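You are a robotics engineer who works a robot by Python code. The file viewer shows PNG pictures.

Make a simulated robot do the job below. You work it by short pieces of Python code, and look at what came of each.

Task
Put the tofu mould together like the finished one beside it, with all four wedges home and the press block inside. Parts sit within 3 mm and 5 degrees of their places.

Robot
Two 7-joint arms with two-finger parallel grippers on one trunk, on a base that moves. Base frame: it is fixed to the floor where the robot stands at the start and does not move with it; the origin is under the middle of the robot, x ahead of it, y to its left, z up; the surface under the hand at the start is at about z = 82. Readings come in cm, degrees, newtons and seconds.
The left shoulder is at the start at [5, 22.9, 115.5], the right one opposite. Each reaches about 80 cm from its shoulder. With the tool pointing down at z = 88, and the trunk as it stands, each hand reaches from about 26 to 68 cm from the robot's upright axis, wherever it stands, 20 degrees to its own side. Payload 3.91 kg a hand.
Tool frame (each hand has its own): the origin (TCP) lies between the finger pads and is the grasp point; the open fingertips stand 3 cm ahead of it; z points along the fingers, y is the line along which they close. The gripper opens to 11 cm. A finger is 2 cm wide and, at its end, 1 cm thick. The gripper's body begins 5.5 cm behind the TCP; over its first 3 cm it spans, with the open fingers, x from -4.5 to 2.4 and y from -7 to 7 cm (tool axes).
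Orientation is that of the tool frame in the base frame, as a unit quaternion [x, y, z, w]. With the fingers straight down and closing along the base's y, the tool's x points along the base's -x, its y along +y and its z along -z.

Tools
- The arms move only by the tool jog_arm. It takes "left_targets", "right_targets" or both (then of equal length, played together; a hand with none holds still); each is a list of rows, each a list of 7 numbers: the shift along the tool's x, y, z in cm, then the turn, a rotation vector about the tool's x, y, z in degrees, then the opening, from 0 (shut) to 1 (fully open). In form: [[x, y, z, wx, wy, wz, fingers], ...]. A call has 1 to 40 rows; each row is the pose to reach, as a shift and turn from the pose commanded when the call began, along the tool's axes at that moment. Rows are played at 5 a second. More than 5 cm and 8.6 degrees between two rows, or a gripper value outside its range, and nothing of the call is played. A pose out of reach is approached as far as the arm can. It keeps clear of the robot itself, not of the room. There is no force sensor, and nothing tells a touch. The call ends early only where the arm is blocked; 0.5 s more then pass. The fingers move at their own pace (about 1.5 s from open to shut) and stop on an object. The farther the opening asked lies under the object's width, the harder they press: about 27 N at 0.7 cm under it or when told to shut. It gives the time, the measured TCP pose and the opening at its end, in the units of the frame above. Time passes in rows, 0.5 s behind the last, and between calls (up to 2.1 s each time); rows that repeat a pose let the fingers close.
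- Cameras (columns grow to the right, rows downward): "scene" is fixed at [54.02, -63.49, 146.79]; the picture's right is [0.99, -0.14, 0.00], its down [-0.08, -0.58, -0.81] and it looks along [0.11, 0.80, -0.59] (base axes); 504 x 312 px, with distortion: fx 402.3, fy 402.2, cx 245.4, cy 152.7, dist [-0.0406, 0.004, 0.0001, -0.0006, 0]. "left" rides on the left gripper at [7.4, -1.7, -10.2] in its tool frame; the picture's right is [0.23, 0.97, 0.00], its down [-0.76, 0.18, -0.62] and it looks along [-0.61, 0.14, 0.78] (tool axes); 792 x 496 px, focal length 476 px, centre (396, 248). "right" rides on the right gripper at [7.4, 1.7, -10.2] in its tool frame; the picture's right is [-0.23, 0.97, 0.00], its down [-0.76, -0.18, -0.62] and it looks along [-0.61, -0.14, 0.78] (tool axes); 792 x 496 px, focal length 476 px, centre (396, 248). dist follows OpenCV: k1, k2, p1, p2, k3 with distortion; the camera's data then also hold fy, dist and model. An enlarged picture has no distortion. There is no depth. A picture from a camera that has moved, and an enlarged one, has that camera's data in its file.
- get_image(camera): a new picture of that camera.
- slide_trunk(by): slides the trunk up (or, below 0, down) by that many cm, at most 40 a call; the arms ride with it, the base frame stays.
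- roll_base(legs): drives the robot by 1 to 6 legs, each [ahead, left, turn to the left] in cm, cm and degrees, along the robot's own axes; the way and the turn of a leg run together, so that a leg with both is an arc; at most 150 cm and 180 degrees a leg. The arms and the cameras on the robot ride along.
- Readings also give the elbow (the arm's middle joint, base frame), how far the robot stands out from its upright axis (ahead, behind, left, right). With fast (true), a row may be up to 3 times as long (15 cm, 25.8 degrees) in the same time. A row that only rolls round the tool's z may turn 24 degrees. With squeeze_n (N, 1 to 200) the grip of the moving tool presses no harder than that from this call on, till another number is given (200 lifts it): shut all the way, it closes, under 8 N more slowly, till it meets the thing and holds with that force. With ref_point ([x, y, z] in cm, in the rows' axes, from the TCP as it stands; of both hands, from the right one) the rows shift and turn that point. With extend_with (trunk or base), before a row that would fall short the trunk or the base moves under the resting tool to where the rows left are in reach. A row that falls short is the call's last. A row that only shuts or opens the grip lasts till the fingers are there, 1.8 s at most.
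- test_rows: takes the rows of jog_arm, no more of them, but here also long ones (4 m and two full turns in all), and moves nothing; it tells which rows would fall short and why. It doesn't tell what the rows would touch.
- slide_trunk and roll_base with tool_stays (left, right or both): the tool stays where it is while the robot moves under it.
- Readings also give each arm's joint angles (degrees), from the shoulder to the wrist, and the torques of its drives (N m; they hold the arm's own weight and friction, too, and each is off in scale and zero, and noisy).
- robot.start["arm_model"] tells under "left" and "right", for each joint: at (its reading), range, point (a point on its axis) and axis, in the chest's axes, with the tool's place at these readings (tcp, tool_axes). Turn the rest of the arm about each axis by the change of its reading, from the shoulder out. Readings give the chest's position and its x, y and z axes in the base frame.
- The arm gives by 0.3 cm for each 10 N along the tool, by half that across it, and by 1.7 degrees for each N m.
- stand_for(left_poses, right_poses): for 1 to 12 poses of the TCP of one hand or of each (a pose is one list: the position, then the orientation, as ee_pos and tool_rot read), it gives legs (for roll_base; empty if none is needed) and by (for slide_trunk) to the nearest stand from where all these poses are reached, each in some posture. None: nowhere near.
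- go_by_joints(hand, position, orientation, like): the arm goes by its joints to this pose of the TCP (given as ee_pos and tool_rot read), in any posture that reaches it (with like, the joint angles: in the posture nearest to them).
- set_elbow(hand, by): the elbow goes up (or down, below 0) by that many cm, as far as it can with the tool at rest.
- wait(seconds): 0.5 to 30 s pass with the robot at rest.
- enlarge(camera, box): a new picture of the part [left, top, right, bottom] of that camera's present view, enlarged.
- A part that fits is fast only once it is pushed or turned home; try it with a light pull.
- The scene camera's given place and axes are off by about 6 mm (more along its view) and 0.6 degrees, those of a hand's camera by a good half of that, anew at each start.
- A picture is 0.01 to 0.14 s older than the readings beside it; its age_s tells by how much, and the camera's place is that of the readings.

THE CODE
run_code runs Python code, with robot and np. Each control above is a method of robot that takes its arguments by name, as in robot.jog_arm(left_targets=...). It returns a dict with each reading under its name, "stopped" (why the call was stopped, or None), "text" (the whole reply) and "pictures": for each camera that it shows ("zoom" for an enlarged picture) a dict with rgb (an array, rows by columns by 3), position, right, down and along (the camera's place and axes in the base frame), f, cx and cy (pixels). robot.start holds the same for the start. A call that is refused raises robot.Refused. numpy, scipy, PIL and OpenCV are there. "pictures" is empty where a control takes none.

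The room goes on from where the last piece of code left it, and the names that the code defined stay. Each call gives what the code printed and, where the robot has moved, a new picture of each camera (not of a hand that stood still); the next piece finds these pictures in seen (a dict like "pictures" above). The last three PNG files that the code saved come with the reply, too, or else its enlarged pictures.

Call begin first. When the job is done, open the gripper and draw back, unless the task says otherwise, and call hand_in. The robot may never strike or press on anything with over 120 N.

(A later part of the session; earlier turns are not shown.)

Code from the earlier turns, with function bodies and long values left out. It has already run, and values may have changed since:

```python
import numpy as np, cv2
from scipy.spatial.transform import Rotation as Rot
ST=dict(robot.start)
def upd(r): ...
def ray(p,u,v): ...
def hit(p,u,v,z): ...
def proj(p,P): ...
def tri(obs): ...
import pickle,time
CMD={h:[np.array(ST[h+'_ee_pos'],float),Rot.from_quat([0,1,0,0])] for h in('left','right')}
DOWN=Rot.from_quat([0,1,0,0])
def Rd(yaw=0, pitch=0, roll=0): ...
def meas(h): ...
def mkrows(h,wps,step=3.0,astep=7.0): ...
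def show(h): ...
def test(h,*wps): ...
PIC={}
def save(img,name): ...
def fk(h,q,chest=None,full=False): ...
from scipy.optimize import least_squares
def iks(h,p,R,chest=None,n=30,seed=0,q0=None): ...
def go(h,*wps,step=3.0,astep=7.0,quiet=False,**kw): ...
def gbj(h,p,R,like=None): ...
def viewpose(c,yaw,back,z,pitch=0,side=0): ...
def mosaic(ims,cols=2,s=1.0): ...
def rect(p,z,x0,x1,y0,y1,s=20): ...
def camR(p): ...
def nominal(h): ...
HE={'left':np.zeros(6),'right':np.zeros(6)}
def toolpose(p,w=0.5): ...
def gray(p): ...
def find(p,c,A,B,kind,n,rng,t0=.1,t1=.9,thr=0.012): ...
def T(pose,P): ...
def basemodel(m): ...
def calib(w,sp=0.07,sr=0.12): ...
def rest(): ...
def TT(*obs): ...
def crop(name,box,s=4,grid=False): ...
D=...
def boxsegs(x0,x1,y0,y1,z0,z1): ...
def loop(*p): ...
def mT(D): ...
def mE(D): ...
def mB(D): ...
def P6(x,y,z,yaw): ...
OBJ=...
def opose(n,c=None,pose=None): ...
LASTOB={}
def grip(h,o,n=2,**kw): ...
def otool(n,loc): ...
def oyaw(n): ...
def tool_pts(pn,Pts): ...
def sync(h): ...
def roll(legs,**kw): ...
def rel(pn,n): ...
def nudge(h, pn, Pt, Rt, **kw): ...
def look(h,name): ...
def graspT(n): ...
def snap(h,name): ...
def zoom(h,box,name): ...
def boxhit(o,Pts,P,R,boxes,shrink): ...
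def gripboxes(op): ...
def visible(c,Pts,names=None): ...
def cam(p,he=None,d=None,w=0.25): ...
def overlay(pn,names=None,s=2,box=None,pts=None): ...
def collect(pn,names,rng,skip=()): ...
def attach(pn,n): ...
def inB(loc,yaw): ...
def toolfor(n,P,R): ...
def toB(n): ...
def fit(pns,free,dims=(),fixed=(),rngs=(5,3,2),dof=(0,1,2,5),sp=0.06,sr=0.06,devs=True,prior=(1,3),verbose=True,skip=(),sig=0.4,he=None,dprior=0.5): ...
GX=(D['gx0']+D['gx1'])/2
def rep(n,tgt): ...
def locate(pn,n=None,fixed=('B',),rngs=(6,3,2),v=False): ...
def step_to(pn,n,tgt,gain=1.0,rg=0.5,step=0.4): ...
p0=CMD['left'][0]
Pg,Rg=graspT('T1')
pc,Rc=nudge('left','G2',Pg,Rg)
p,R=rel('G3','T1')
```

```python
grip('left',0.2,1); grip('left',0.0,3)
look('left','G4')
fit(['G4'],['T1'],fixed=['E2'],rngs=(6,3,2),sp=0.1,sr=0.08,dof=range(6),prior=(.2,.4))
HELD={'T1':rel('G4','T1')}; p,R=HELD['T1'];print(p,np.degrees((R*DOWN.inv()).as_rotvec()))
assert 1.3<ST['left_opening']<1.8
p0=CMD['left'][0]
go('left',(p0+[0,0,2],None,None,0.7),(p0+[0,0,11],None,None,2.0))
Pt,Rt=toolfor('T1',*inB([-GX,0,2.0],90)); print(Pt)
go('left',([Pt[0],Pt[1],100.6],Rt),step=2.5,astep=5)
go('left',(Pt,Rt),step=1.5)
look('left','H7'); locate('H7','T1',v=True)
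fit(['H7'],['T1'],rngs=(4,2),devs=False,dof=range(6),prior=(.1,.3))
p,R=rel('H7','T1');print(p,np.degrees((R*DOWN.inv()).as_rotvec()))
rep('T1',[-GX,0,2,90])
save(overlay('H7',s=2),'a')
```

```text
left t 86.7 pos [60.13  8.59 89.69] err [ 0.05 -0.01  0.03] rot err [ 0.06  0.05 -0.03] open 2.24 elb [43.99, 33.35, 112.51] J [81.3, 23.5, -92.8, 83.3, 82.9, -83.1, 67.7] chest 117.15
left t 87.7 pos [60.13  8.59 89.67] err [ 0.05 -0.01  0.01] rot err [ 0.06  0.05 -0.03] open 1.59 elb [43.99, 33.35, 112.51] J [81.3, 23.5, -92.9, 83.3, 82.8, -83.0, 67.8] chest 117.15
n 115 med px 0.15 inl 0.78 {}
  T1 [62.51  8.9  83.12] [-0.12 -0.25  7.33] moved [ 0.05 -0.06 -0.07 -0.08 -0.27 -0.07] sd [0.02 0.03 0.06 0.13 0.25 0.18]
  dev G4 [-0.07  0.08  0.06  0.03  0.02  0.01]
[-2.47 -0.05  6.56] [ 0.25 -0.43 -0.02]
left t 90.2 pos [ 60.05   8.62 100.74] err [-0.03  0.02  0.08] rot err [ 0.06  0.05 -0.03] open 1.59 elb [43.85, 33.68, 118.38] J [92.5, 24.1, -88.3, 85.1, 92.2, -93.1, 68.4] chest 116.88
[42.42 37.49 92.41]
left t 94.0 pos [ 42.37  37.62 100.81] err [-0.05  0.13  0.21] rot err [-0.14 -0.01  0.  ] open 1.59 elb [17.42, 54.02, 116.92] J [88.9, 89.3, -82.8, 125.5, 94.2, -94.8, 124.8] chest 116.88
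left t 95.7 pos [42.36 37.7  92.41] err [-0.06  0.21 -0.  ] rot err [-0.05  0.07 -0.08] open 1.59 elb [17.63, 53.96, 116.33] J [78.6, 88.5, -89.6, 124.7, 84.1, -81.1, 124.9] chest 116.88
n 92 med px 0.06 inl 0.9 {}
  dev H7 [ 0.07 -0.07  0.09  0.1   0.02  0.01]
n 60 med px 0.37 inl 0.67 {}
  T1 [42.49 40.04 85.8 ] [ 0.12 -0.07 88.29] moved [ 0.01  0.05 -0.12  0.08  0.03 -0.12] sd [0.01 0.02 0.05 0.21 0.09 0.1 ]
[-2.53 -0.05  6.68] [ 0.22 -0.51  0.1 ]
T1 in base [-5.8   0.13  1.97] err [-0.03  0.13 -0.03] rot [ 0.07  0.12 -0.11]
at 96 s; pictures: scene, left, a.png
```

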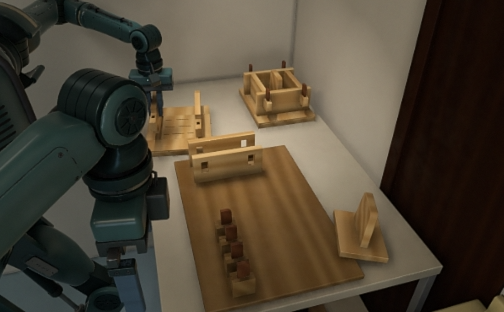

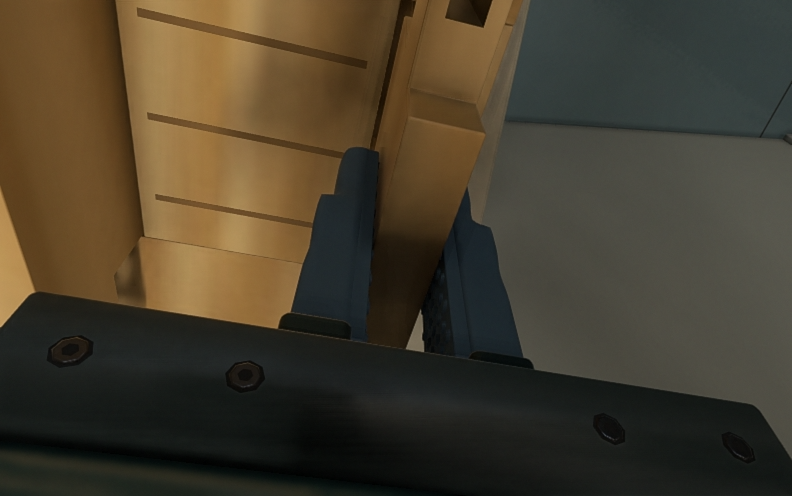

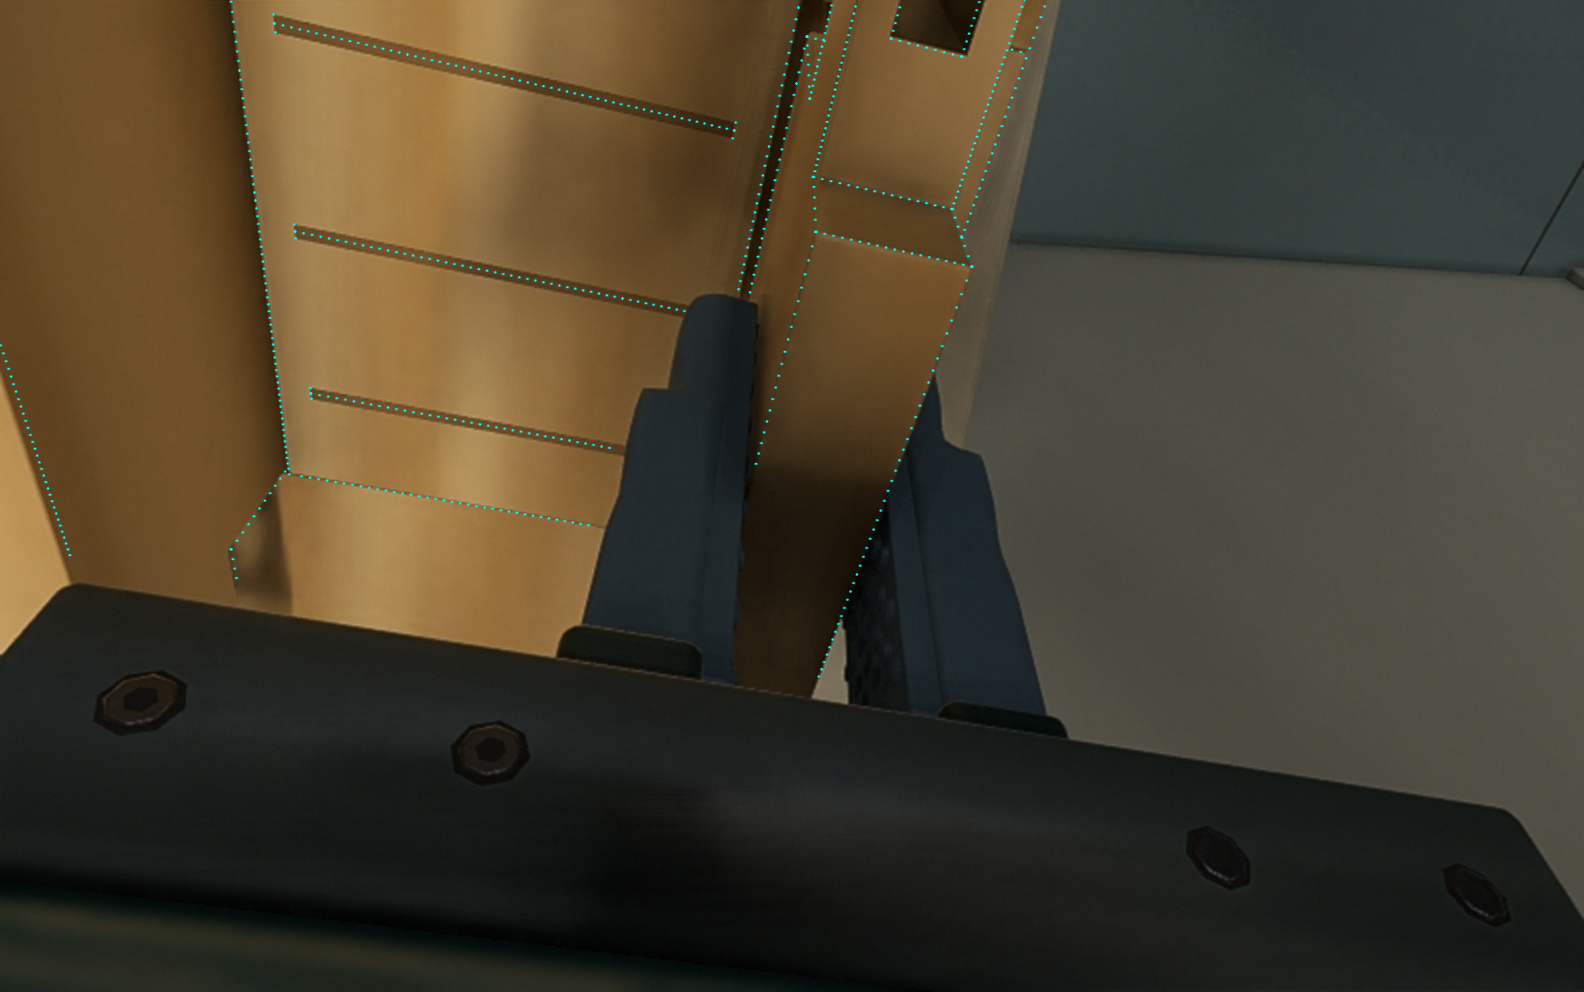

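```python
HELD={'T1':(np.array([-2.48,-0.05,6.66]),Rot.from_rotvec(np.radians([0.1,-0.25,0.12]))*DOWN)}
def servo(n,tgt,tol=(.04,.04,.08),rtol=0.3,maxit=6,pn='sv',fixed=('B',),first=None,step=0.6):
    if first: step_to(first,n,tgt,step=step)
    for i in range(maxit):
        look('left',pn); locate(pn,n,fixed=fixed); rep(n,tgt)
        p,R=toB(n); rv=np.degrees((R*Rot.from_euler('z',-tgt[3],degrees=True)).as_rotvec())
        if np.all(abs(p-tgt[:3])<tol) and abs(rv[2])<rtol: return True
        if i<maxit-1: step_to(pn,n,tgt,step=step)
    return False
locate('H7','T1')
servo('T1',[-GX,0,.5,90],first='H7',maxit=1)
ok=servo('T1',[-GX,0,.13,90],first='sv')
if ok:
    go('left',(CMD['left'][0]+[0,0,-0.4],),step=0.2,quiet=True)
    look('left','H8'); locate('H8','T1'); rep('T1',[-GX,0,-.3,90])
```

```text
T1 in base [-5.78 -0.04  0.6 ] err [-0.01 -0.04  0.1 ] rot [-0.18  0.15 -0.19]
T1 in base [-5.75  0.    0.12] err [ 0.02  0.   -0.01] rot [-0.04  0.03  0.06]
T1 in base [-5.75  0.02 -0.3 ] err [0.03 0.02 0.  ] rot [-0.01  0.07  0.04]
at 100 s; pictures: scene, left
```

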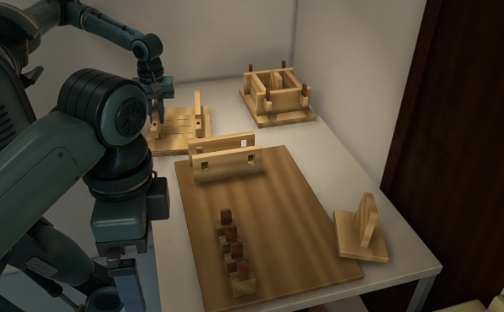

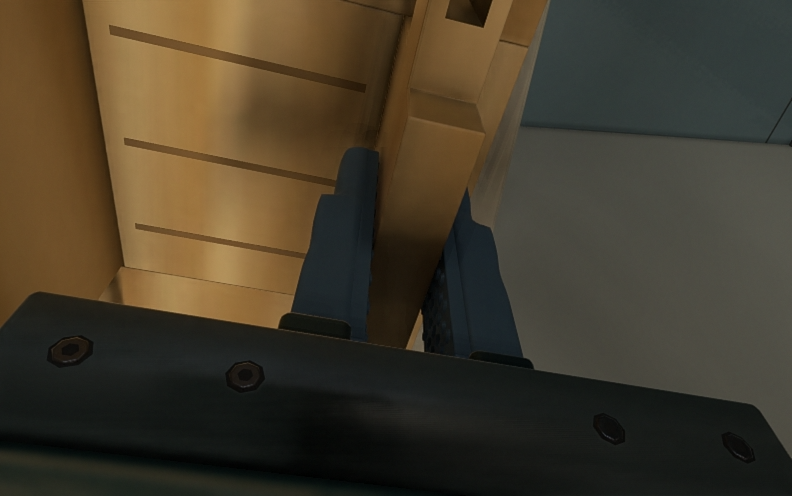

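```python
go('left',(CMD['left'][0]+[0,0,-0.35],),step=0.2,quiet=True)
look('left','H9'); locate('H9','T1'); rep('T1',[-GX,0,-.55,90])
assert toB('T1')[0][2]<-0.42
go('left',(CMD['left'][0]+[0,0,0.08],),quiet=True)
grip('left',0.18,1,quiet=True);grip('left',0.4,2,quiet=True)
p0=CMD['left'][0]
go('left',(p0+[0,0,6],None,None,1.5),(p0+[0,0,10],None,None,2.5),([47,28,102],None,1.0))
look('left','C1')
go('left',([43,31,103],Rd(45))); look('left','C2')
go('left',([40,39,104],Rd(0,-3))); look('left','C3')
go('left',([46,46,103],Rd(-50,-3))); look('left','C4')
fit(['C1','C2','C3','C4'],['T1','T2'],fixed=['B'],rngs=(6,3,2),sp=0.12,sr=0.1,dof=range(6),prior=(.3,1)); rep('T1',[-GX,0,-.55,90]);rep('T2',[GX,0,-.55,90])
save(mosaic([overlay(n,s=1) for n in ['C1','C2','C3','C4']]),'a')
```

```text
T1 in base [-5.74  0.03 -0.55] err [0.03 0.03 0.  ] rot [0.18 0.03 0.1 ]
left t 105.9 pos [ 47.24  27.87 102.15] err [ 0.24 -0.13  0.15] rot err [ 0.08 -0.06  0.17] open 10.97 elb [28.42, 51.21, 117.84] J [92.9, 68.1, -85.1, 122.3, 95.0, -95.7, 143.1] chest 117.07
left t 108.3 pos [ 42.97  30.99 102.97] err [-0.03 -0.01 -0.03] rot err [-0.3   0.12 -0.08] open 10.97 elb [22.84, 52.91, 117.73] J [91.7, 78.6, -81.3, 129.4, 97.1, -97.7, 96.1] chest 117.22
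left t 110.7 pos [ 40.11  39.19 104.12] err [0.11 0.19 0.12] rot err [0.12 0.09 0.11] open 10.97 elb [15.5, 53.74, 117.15] J [90.9, 92.1, -77.4, 125.7, 99.6, -103.5, 34.8] chest 116.74
left t 113.3 pos [ 46.04  46.16 103.06] err [0.04 0.16 0.06] rot err [-0.05  0.18  0.21] open 10.97 elb [18.25, 53.79, 116.96] J [86.7, 87.2, -76.7, 107.4, 91.5, -102.4, -29.7] chest 116.75
n 1053 med px 0.16 inl 0.95 {}
  T1 [42.54 39.89 83.43] [ 0.01 -0.15 88.49] moved [-0.01 -0.05  0.14 -0.03 -0.02 -0.01] sd [0.01 0.01 0.02 0.11 0.12 0.04]
  T2 [54.1  39.54 83.39] [-0.14 -0.09 88.63] moved [ 0.01 -0.07  0.14  0.09 -0.14 -0.02] sd [0.01 0.01 0.02 0.11 0.13 0.07]
  dev C1 [ 0.01 -0.19 -0.11  0.08 -0.06  0.04]
  dev C2 [-0.12  0.08  0.   -0.05 -0.04 -0.  ]
  dev C3 [-0.    0.09 -0.09 -0.03  0.11  0.1 ]
  dev C4 [ 0.03  0.18 -0.02  0.01  0.13 -0.  ]
T1 in base [-5.75 -0.02 -0.4 ] err [ 0.03 -0.02  0.15] rot [0.15 0.01 0.09]
T2 in base [ 5.82 -0.04 -0.44] err [ 0.04 -0.04  0.11] rot [ 0.09 -0.14  0.23]
at 114 s; pictures: scene, left, a.png
```

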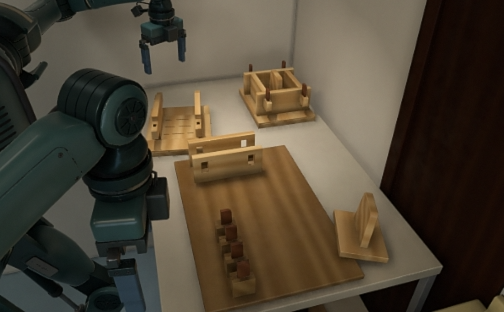

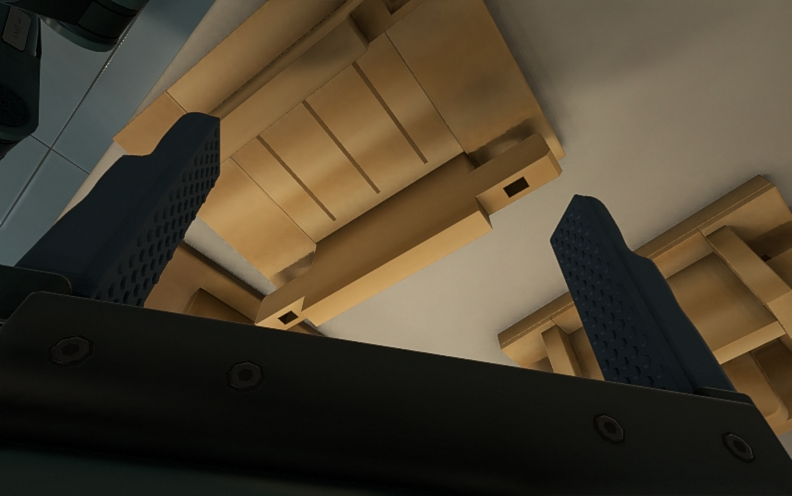

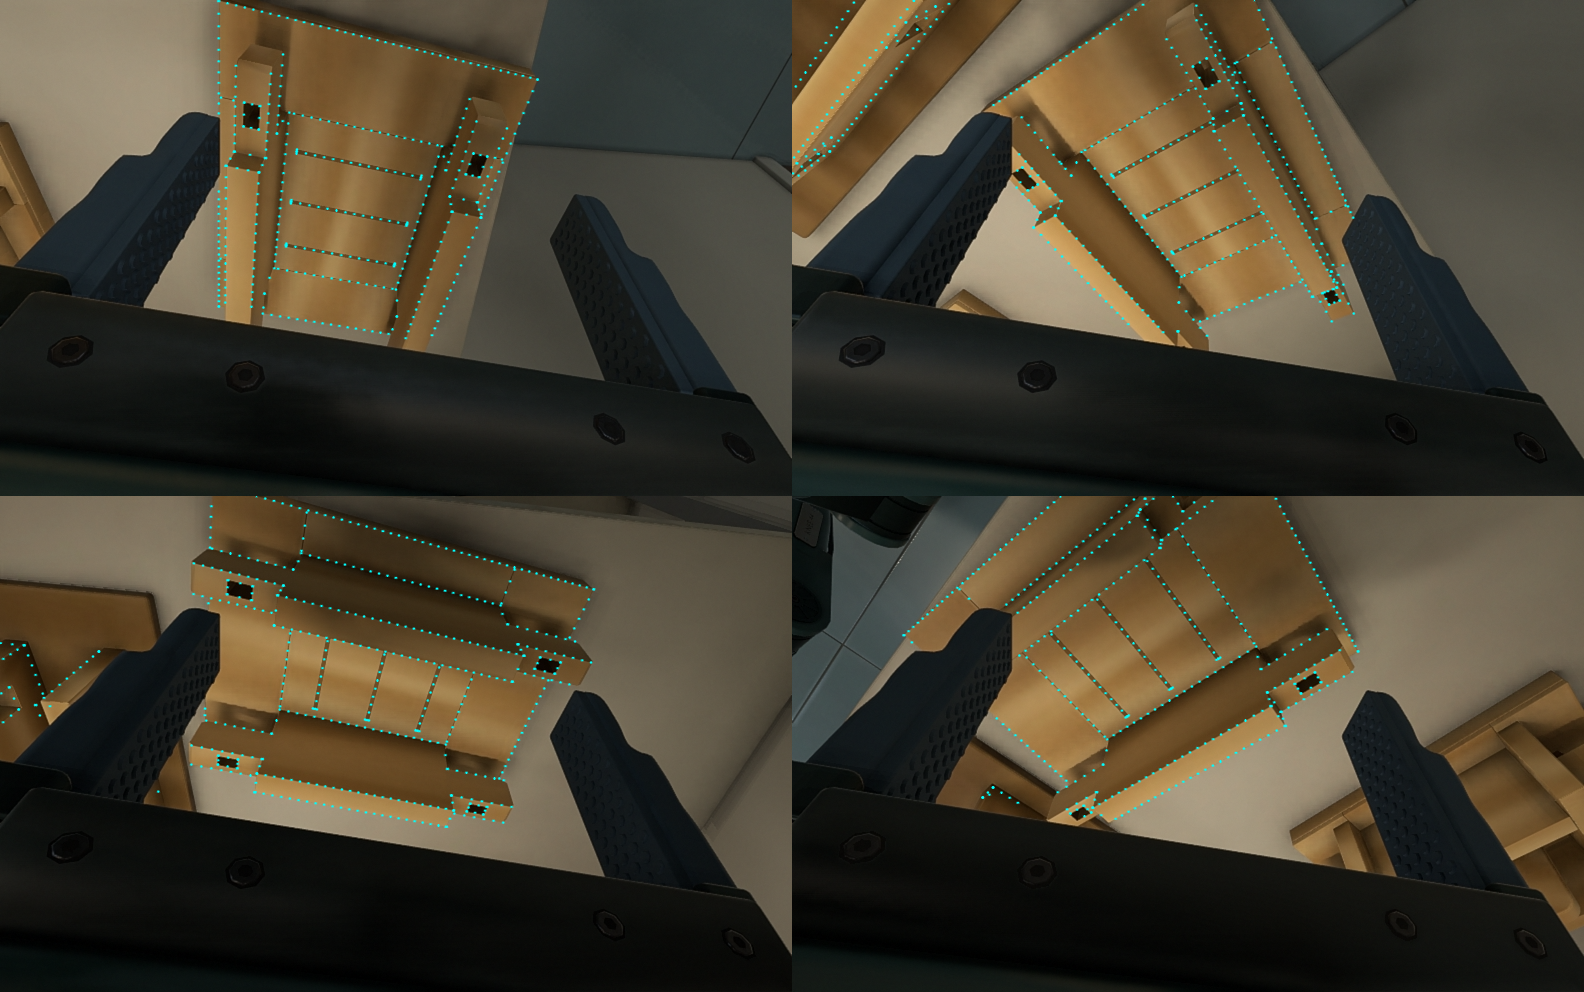

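```python
_collect=collect
def collect(pn,names,rng,skip=()):
    global OBJ
    ob=PIC[pn].get('objs')
    if ob is None: return _collect(pn,names,rng,skip)
    full=dict(OBJ)
    try:
        for n in list(OBJ):
            if n not in ob: del OBJ[n]
        return _collect(pn,[n for n in names if n in ob],rng,skip)
    finally:
        OBJ.clear();OBJ.update(full)
OBJ['T1o']=[mT,P6(62.3,8.98,83.2,7.39)];OBJ['T2o']=[mT,P6(63.13,2.57,83.2,7.37)]
for n in ['E1','E2']: OBJ[n][1]=(OBJ[n][1][0]-[.12,0,0],OBJ[n][1][1])
for i in range(8): PIC['B%d'%i]['objs']=['B']
for i in range(6): PIC['P%d'%i]['objs']=['E1','E2','T1o','T2o']
for i in range(1,5): PIC['C%d'%i]['objs']=['B','T1','T2']
for n in ['P4','P5']: PIC[n]['d']=PIC[n]['d']-[.12,0,0,0,0,0]
t0=time.time()
allp=['B%d'%i for i in(0,1,3,5,6,7)]+['P%d'%i for i in range(6)]+['C%d'%i for i in range(1,5)]
fit(allp,['B','T1','T2','T1o','T2o','E1','E2'],dims='Lb t Ht z0 z1 h0 h1 hw Le te He mx mw m0 m1 bx by gx0 gx1 gy dl ds'.split(),rngs=(3,2),sp=0.06,sr=0.06,he='left')
print(time.time()-t0); rep('T1',[-GX,0,-.5,90]);rep('T2',[GX,0,-.5,90])
```

```text
n 3573 med px 0.15 inl 0.95 {'Lb': 6.506, 't': 0.796, 'Ht': 7.913, 'z0': 3.47, 'z1': 6.425, 'h0': 8.041, 'h1': 9.288, 'hw': 0.374, 'Le': 8.583, 'te': 0.803, 'He': 7.372, 'mx': 5.816, 'mw': 0.885, 'm0': 2.893, 'm1': 6.007, 'bx': 9.194, 'by': 11.998, 'gx0': 4.928, 'gx1': 6.723, 'gy': 6.569, 'dl': 4.206, 'ds': 4.013}
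  B [48.25 39.72 84.01] [ 0.    0.   -1.19] moved [-0.03 -0.02  0.18  0.    0.    0.41] sd [0.02 0.02 0.16 0.15]
  T1 [42.46 39.84 83.57] [ 0.01 -0.15 88.88] moved [-0.08 -0.05  0.14  0.    0.    0.39] sd [0.03 0.03 0.16 0.15]
  T2 [54.09 39.57 83.56] [-0.14 -0.09 89.07] moved [-0.01  0.03  0.17  0.    0.    0.44] sd [0.03 0.03 0.16 0.15]
  T1o [62.26  9.03 83.31] [0.   0.   7.81] moved [-0.04  0.05  0.11  0.    0.    0.42] sd [0.03 0.03 0.16 0.15]
  T2o [63.14  2.59 83.31] [0.   0.   7.76] moved [0.01 0.02 0.11 0.   0.   0.39] sd [0.04 0.04 0.16 0.15]
  E1 [59.44 22.31 83.29] [0.  0.  7.9] moved [-0.16  0.18  0.06  0.    0.    0.33] sd [0.04 0.04 0.16 0.15]
  E2 [60.34 15.65 83.32] [0.   0.   7.91] moved [-0.12  0.11  0.09  0.    0.    0.44] sd [0.03 0.03 0.16 0.15]
  dev B0 [-0.12 -0.03  0.05 -0.02  0.    0.01]
  dev B1 [ 0.   -0.   -0.03  0.02  0.01 -0.02]
  dev B3 [ 0.12  0.07  0.1   0.03 -0.03 -0.06]
  dev B5 [-0.   -0.04  0.02 -0.01  0.02 -0.02]
  dev B6 [-0.05 -0.03 -0.07 -0.02  0.03 -0.02]
  dev B7 [-0.03 -0.03 -0.01 -0.02  0.02  0.02]
  dev P0 [ 0.04 -0.05  0.01 -0.03  0.02  0.01]
  dev P1 [ 0.02 -0.02  0.04 -0.01 -0.02 -0.01]
  dev P2 [-0.   -0.03 -0.03 -0.02  0.   -0.  ]
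  dev P3 [-0.07  0.1  -0.05  0.03  0.05  0.01]
  dev P4 [ 0.01  0.03 -0.05 -0.   -0.    0.03]
  dev P5 [ 0.   -0.02  0.08  0.04  0.01 -0.  ]
  dev C1 [ 0.06 -0.1  -0.07  0.01 -0.01  0.02]
  dev C2 [-0.01  0.07  0.04  0.02 -0.02 -0.01]
  dev C3 [ 0.04  0.02 -0.03 -0.01  0.05  0.04]
  dev C4 [ 0.    0.06  0.01  0.02  0.02 -0.01]
  HE [ 0.3  -0.1  -0.09  0.53 -0.24 -0.15] sd [0.06 0.05 0.18 0.03 0.03 0.15]
26.356791734695435
T1 in base [-5.8  -0.   -0.44] err [-0.02 -0.    0.06] rot [0.15 0.01 0.07]
T2 in base [ 5.84 -0.03 -0.45] err [ 0.06 -0.03  0.05] rot [ 0.09 -0.14  0.26]
at 114 s; pictures: none, as the robot has not moved
```

```python
del OBJ['T1o'],OBJ['T2o']
print(tool_pts('C1',np.array([[1,-5.5,3],[1,5.5,3],[-1,-5.5,3],[-1,5.5,3]],float)))
GX=5.82; D.update(m0=2.87,m1=6.03,Lt=11.3)
def graspE(n): return otool(n,[-3.0,0,D['He']-1.3]),Rd(oyaw(n)-0.2)
Pg,Rg=graspE('E1')
go('left',(Pg+[-2,0,11],Rg,0.36))
look('left','G5'); fit(['G5'],[],fixed=['E2','E1','B','T2'],rngs=(6,3,2),sp=0.1,sr=0.08)
pc,Rc=nudge('left','G5',Pg,Rg)
go('left',(pc+[0,0,7],Rc,None,2.5),(pc+[0,0,4],Rc,None,2.5),(pc,Rc,None,1.3))
look('left','G6'); fit(['G6'],[],fixed=['E1','E2'],rngs=(6,3,2),sp=0.1,sr=0.08)
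p,R=rel('G6','E1');print(p,np.degrees((R*DOWN.inv()).as_rotvec()))
save(overlay('G6',s=2),'a')
```

```text
[[224.47 120.13]
 [570.31 195.53]
 [223.78 177.92]
 [544.41 242.59]]
left t 116.1 pos [ 54.35  21.93 100.37] err [-0.12  0.04  0.01] rot err [ 0.24 -0.21  0.21] open 4.01 elb [36.25, 45.27, 115.41] J [83.4, 49.9, -77.8, 106.9, 87.8, -98.3, 64.2] chest 117.3
n 272 med px 0.27 inl 0.85 {}
  dev G5 [ 0.06  0.04  0.02  0.02 -0.05 -0.04]
left t 118.7 pos [56.52 21.82 89.41] err [ 0.07 -0.03  0.09] rot err [-0.08  0.13  0.12] open 4.01 elb [36.6, 44.19, 110.5] J [72.1, 46.8, -82.3, 99.0, 77.3, -86.5, 59.4] chest 117.3
n 140 med px 0.17 inl 0.84 {}
  dev G6 [-0.12  0.02  0.05  0.03  0.05  0.05]
[-3.07  0.07  6.07] [-0.13 -0.21 -0.16]
at 119 s; pictures: scene, left, a.png
```

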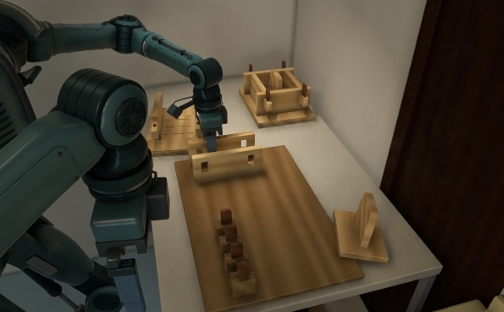

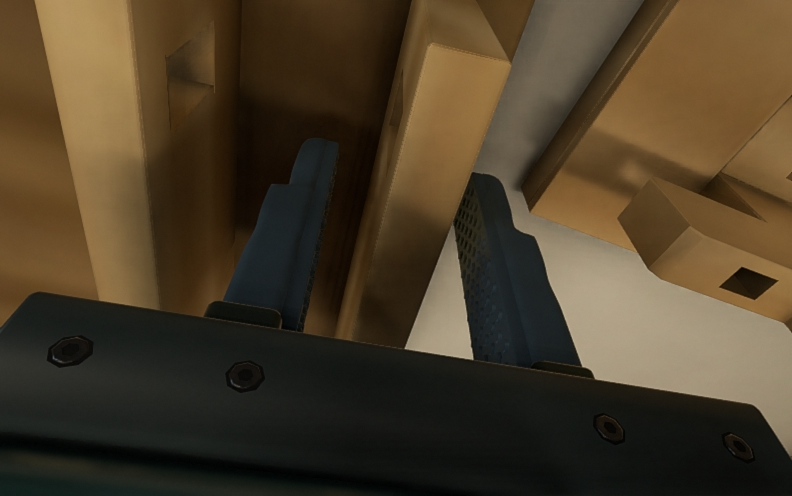

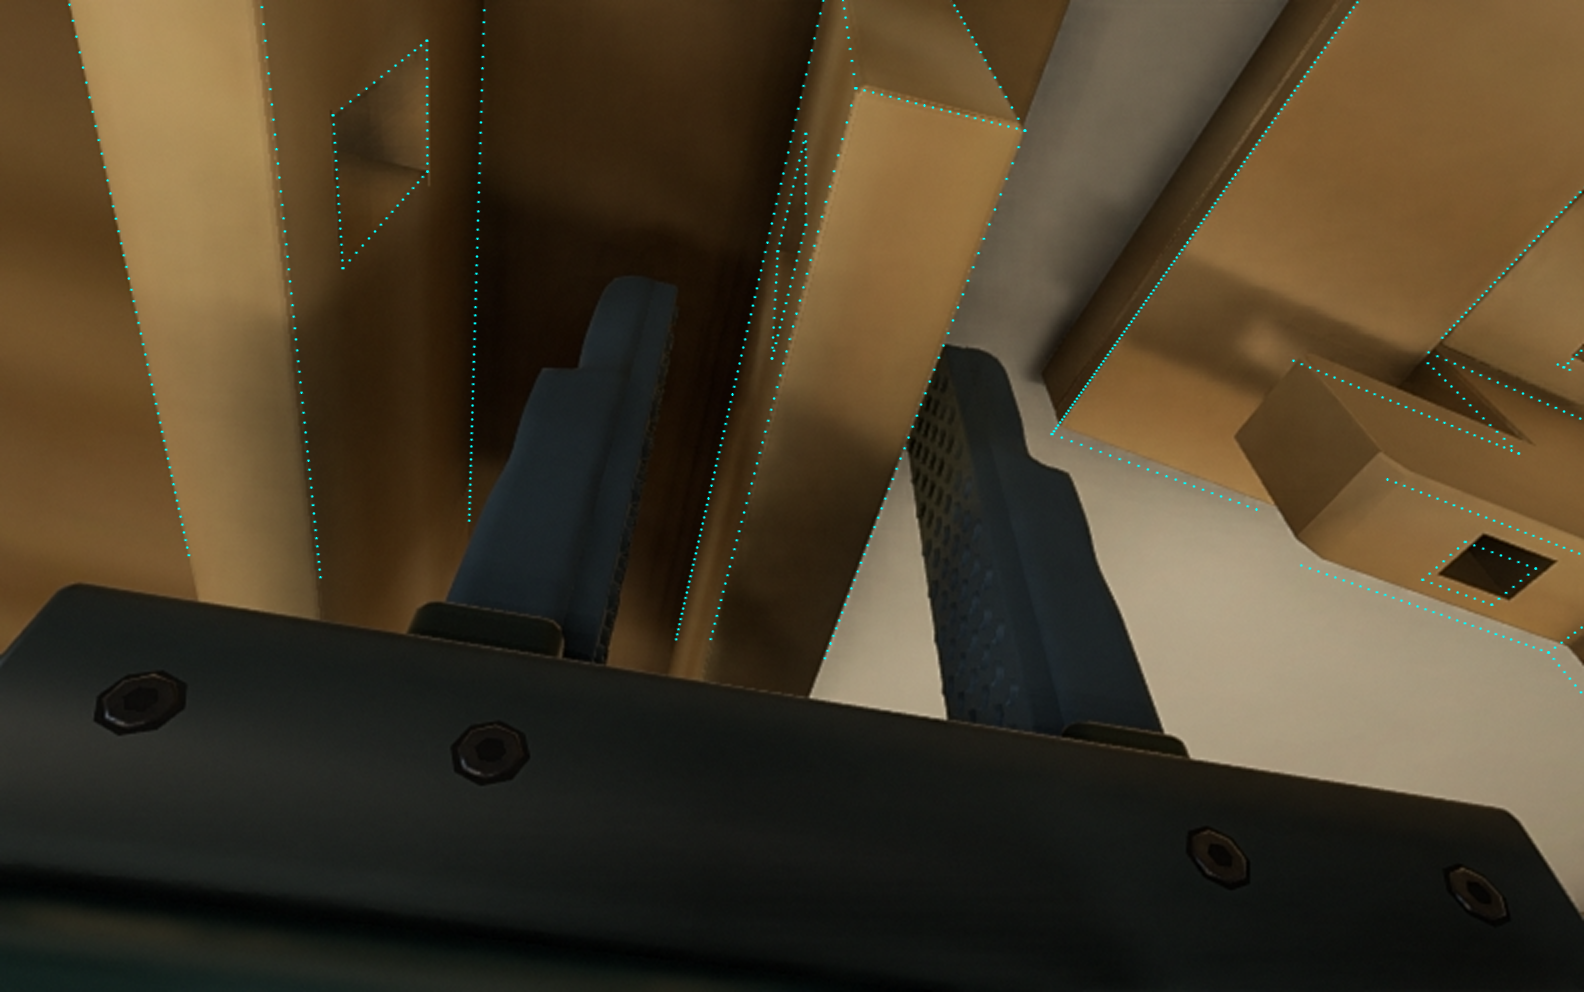

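```python
def fit(pns,free,dims=(),fixed=(),rngs=(5,3,2),dof=(0,1,2,5),sp=0.06,sr=0.06,devs=True,prior=(1,3),verbose=True,skip=(),sig=0.4,he=None,dprior=0.5,hem=None,hes=None):
    names=list(free)+list(fixed); dof=list(dof); tot={n:np.zeros(6) for n in free}
    if hem is None: hem=np.zeros(6)
    if hes is None: hes=np.repeat([.3,.35] if he!='scene' else [.7,.6],3)
    for rng in rngs:
        obs={pn:collect(pn,names,rng,skip) for pn in pns};LASTOB.update(obs);G={}
        for pn in pns:
            for n in names:
                o=[a for a in obs[pn] if a[0]==n]
                if o: G[pn,n]=(np.array([a[1] for a in o]),np.array([a[2] for a in o])[:,None],np.array([a[3] for a in o]),np.array([a[4] for a in o]))
        nd=len(dims);nf=len(free)*len(dof)
        grp={pn:PIC[pn].get('grp',pn) for pn in pns if 'hand' in PIC[pn] and devs}; hp=list(dict.fromkeys(grp.values()))
        x0=np.r_[[D[k] for k in dims],np.zeros(nf),np.concatenate([PIC[pn].get('d',np.zeros(6)) for pn in hp]) if hp else [],HE.get(he,np.zeros(6)) if he else []]
        def unpack(x):
            DD=dict(D);DD.update(zip(dims,x[:nd]));po={n:OBJ[n][1] for n in names};dl={}
            for i,n in enumerate(free):
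                d=np.zeros(6);d[dof]=x[nd+i*len(dof):nd+(i+1)*len(dof)];dl[n]=d;P,R=po[n];c0=R.apply([0,0,4.0 if n[0]!='B' else 0])
                dR=Rot.from_rotvec(np.radians(d[3:]));po[n]=(P+d[:3]+c0-dR.apply(c0),dR*R)
            return DD,po,{pn:x[nd+nf+6*i:nd+nf+6*i+6] for i,pn in enumerate(hp)},dl
        def res(x,raw=False):
            DD,po,dv,dl=unpack(x);r=[];SG={}
            for n in names:
                s=OBJ[n][0](DD)[0];P,R=po[n];SG[n]=(R.apply(np.array([a[0] for a in s],float))+P,R.apply(np.array([a[1] for a in s],float))+P)
            for pn in pns:
                c=cam(PIC[pn],d=dv.get(grp.get(pn)),he=x[-6:] if he==PIC[pn].get('hand','scene') else None)
                for n in names:
                    if (pn,n) in G:
                        k,t,q,nn=G[pn,n];A,B=SG[n];r.append(((proj(c,A[k]*(1-t)+B[k]*t)-q)*nn).sum(1)/(sig*max(1,c['f']/1000)))
            r=np.concatenate(r)
            if raw: return r
            r=np.sign(r)*np.sqrt(np.log1p(r*r/1.5)*1.5)*0.6
            return np.r_[r,(x[:nd]-x0[:nd])/dprior,np.concatenate([(dl[n]+tot[n])/np.repeat(prior,3) for n in free]) if free else [],np.concatenate([dv[pn]/np.repeat([sp,sr],3) for pn in hp]) if hp else [],(x[-6:]-hem)/hes if he else []]
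        s=least_squares(res,x0,max_nfev=25);DD,po,dv,dl=unpack(s.x);rr=res(s.x,True)
        D.update(DD)
        if he: HE[he]=s.x[-6:].copy()
        for n in free: OBJ[n][1]=po[n];tot[n]+=dl[n]
        for pn in grp: PIC[pn]['d']=dv[grp[pn]]
    if verbose:
        sd=np.sqrt(np.diag(np.linalg.inv(s.jac.T@s.jac)))
        print('n',len(rr),'med px',round(np.median(abs(rr))*sig,2),'inl',round(np.mean(abs(rr)<2),2),{k:round(float(D[k]),3) for k in dims})
        for i,n in enumerate(free): print(' ',n,OBJ[n][1][0],OBJ[n][1][1].as_euler('xyz',degrees=True),'moved',tot[n],'sd',sd[nd+i*len(dof):nd+(i+1)*len(dof)])
        for pn in hp: print('  dev',pn,PIC[pn]['d'])
        if he: print('  HE',HE[he],'sd',sd[-6:])
for i in range(1,5): PIC['C%d'%i]['objs']=['B','T1','T2','E1','E2']
fit(allp+['G5','G6'],['B','T1','T2','E1','E2'],rngs=(8,3,2),sp=0.07,sr=0.06,he='left',hem=np.array([0,0,.22,0,0,.12]),hes=np.array([.3,.3,.04,.5,.5,.04]))
print(tool_pts('C1',np.array([[1,-5.5,3],[1,5.5,3],[1,0,3]],float)), PIC['F0z']['cx'])
p,R=rel('G6','E1');print(p,np.degrees((R*DOWN.inv()).as_rotvec()))
rep('T1',[-GX,0,-.5,90]);rep('T2',[GX,0,-.5,90])
```

```text
n 3470 med px 0.16 inl 0.94 {}
  B [48.24 39.78 83.71] [ 0.    0.   -1.45] moved [-0.02  0.05 -0.3   0.    0.   -0.26] sd [0.02 0.02 0.04 0.04]
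  T1 [42.44 39.92 83.28] [ 0.01 -0.15 88.65] moved [-0.01  0.08 -0.29  0.    0.   -0.23] sd [0.02 0.02 0.05 0.05]
  T2 [54.06 39.6  83.29] [-0.14 -0.09 88.84] moved [-0.03  0.03 -0.27  0.    0.   -0.22] sd [0.02 0.02 0.04 0.05]
  E1 [59.56 22.28 82.96] [0.  0.  7.6] moved [ 0.12 -0.03 -0.33  0.    0.   -0.3 ] sd [0.02 0.02 0.04 0.04]
  E2 [60.43 15.62 82.99] [0.   0.   7.61] moved [ 0.09 -0.03 -0.32  0.    0.   -0.3 ] sd [0.02 0.02 0.04 0.05]
  dev B0 [-0.16  0.02  0.05 -0.01  0.    0.02]
  dev B1 [ 0.04  0.03 -0.03  0.03 -0.   -0.02]
  dev B3 [ 0.11  0.1   0.1   0.03 -0.02 -0.05]
  dev B5 [-0.02  0.02  0.02  0.    0.03 -0.02]
  dev B6 [-0.08  0.02 -0.07 -0.01  0.03 -0.01]
  dev B7 [-0.06 -0.02 -0.01 -0.02  0.02  0.02]
  dev P0 [ 0.13 -0.06 -0.02 -0.01 -0.    0.02]
  dev P1 [ 0.08 -0.07  0.03 -0.05 -0.02 -0.02]
  dev P2 [ 0.06 -0.04 -0.1  -0.05 -0.01 -0.04]
  dev P3 [-0.05  0.04 -0.01 -0.    0.03  0.01]
  dev P4 [ 0.01 -0.05 -0.07  0.01 -0.    0.01]
  dev P5 [ 0.02 -0.09  0.04  0.01 -0.   -0.02]
  dev C1 [ 0.03 -0.06 -0.07  0.03 -0.02  0.04]
  dev C2 [-0.04  0.1   0.05  0.   -0.01  0.02]
  dev C3 [ 0.02  0.06 -0.02 -0.02  0.06  0.07]
  dev C4 [-0.02  0.1   0.01  0.04  0.03  0.01]
  dev G5 [-0.06 -0.05  0.06  0.06  0.   -0.05]
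  dev G6 [-0.02 -0.04  0.02  0.02  0.03  0.01]
  HE [ 0.28 -0.02  0.21  0.53 -0.23  0.12] sd [0.02 0.03 0.04 0.03 0.03 0.03]
[[219.51 124.11]
 [572.03 198.97]
 [404.77 163.45]] 386.1
[-3.09  0.11  6.37] [-0.15 -0.19  0.1 ]
T1 in base [-5.8  -0.01 -0.43] err [ 0.02 -0.01  0.07] rot [0.15 0.01 0.1 ]
T2 in base [ 5.83 -0.03 -0.42] err [ 0.01 -0.03  0.08] rot [ 0.09 -0.14  0.29]
at 119 s; pictures: none, as the robot has not moved
```

```python
go('left',(CMD['left'][0]+CMD['left'][1].apply([0,0.08,0]),),quiet=True)
grip('left',0.2,1,quiet=True); grip('left',0.0,3)
look('left','G7')
fit(['G7'],['E1'],fixed=['E2','B','T2'],rngs=(6,3,2),sp=0.1,sr=0.08,dof=range(6),prior=(.2,.25))
HELD={'E1':rel('G7','E1')}; p,R=HELD['E1'];print(p,np.degrees((R*DOWN.inv()).as_rotvec()))
assert 1.3<ST['left_opening']<1.8
p0=CMD['left'][0]
go('left',(p0+[0,0,2],None,None,0.7),(p0+[0,0,11.5],None,None,2.0))
look('left','G8'); attach('G8','E1')
fit(['G8'],['E1'],rngs=(4,2),devs=False,dof=range(6),prior=(.1,.25))
p,R=rel('G8','E1');print(p,np.degrees((R*DOWN.inv()).as_rotvec()))
save(overlay('G8',s=2),'a')
```

```text
left t 121.4 pos [56.44 21.97 89.33] err [0.   0.04 0.01] rot err [-0.08  0.02  0.12] open 1.56 elb [36.51, 44.04, 110.68] J [72.1, 46.9, -82.2, 99.1, 77.3, -86.5, 59.3] chest 117.3
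n 172 med px 0.16 inl 0.84 {}
  E1 [59.42 22.08 83.56] [-0.23  0.08  7.58] moved [-0.14 -0.18  0.6  -0.24  0.05 -0.02] sd [0.01 0.02 0.05 0.13 0.15 0.13]
  dev G7 [-0.01 -0.11 -0.03  0.07  0.03  0.01]
[-2.88 -0.17  5.78] [ 0.12 -0.05  0.13]
left t 123.9 pos [ 56.38  21.85 100.87] err [-0.06 -0.08  0.05] rot err [-0.08  0.13  0.12] open 1.56 elb [37.13, 44.37, 115.02] J [83.1, 47.5, -76.3, 101.5, 87.4, -99.3, 60.9] chest 117.3
n 45 med px 0.24 inl 0.82 {}
  E1 [59.34 22.07 95.06] [-0.47  0.09  7.53] moved [-0.   -0.02  0.03 -0.15 -0.04 -0.01] sd [0.01 0.01 0.05 0.14 0.14 0.12]
[-2.87 -0.2   5.75] [ 0.27 -0.07  0.14]
at 124 s; pictures: scene, left, a.png
```

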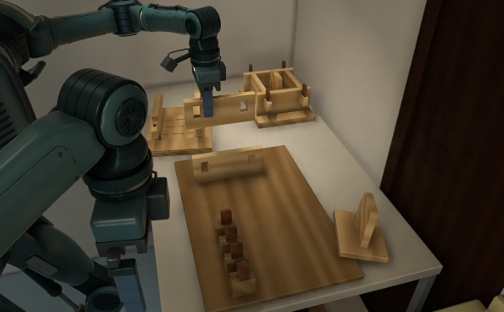

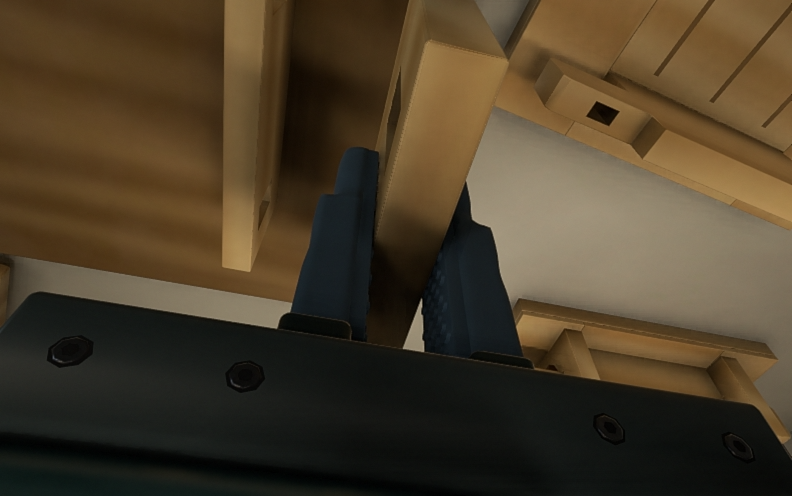

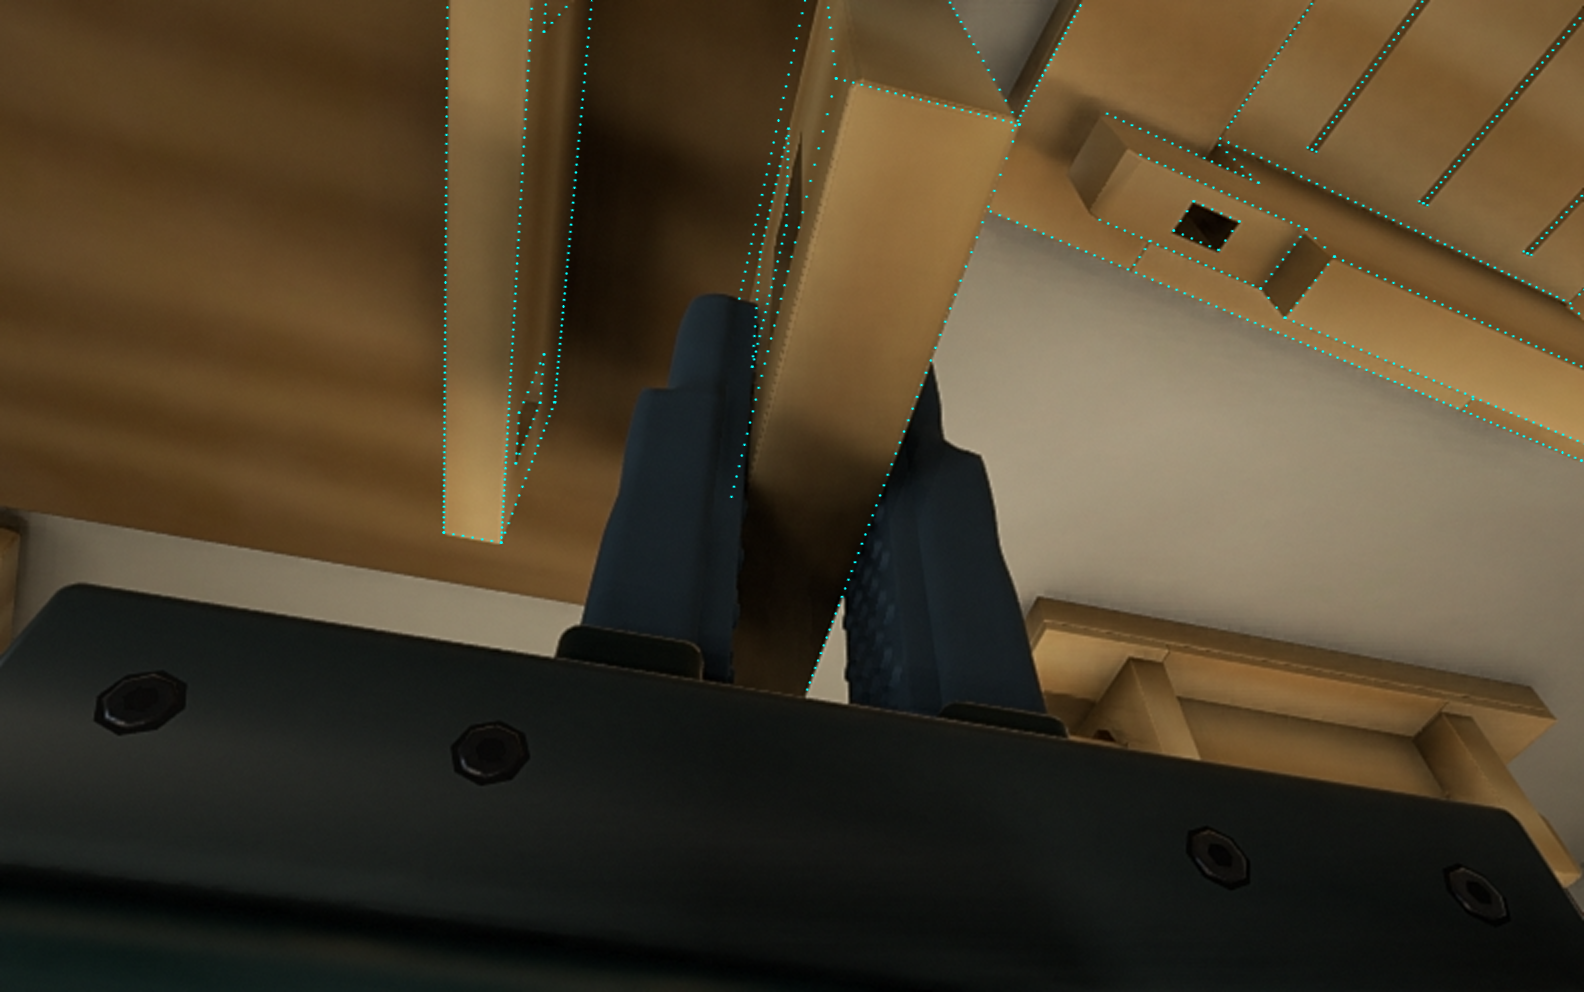

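```python
OBJ['E1'][1]=P6(59.56,22.25,82.96,7.6)
PIC['G7'].pop('d',None)
fit(['G7'],[],fixed=['E2','B','T2'],rngs=(6,3,2),sp=0.1,sr=0.08)
fit(['G7'],['E1'],rngs=(8,4,2),devs=False,dof=(0,1,5),prior=(.2,.25))
p,R=rel('G7','E1');print(p,np.degrees((R*DOWN.inv()).as_rotvec()))
fit(['G7'],['E1'],rngs=(3,2),devs=False,dof=(0,1,2,3,5),prior=(.05,.25))
HELD={'E1':rel('G7','E1')}; p,R=HELD['E1'];print(p,np.degrees((R*DOWN.inv()).as_rotvec()))
a=overlay('G7',['E1'],s=4,box=[340,0,530,240])
attach('G8','E1'); zoom('left',[340,0,540,240],'G8z')
save(mosaic([a,overlay('G8',['E1'],s=4,box=[340,0,530,240])]),'a');save(overlay('G8z',['E1'],s=2),'b')
```

```text
n 118 med px 0.13 inl 0.88 {}
  dev G7 [-0.02 -0.11 -0.02  0.05  0.03  0.01]
n 65 med px 0.27 inl 0.88 {}
  E1 [59.55 22.33 82.96] [0.   0.   7.72] moved [-0.01  0.08  0.    0.    0.    0.12] sd [0.01 0.02 0.14]
[-3.05  0.06  6.39] [-0.12 -0.13 -0.02]
n 63 med px 0.12 inl 0.92 {}
  E1 [59.55 22.33 82.93] [-0.22  0.03  7.83] moved [-0.    0.01 -0.03 -0.22  0.    0.11] sd [0.01 0.01 0.03 0.08 0.13]
[-3.05  0.05  6.42] [ 0.09 -0.1  -0.13]
at 124 s; pictures: a.png, b.png
```

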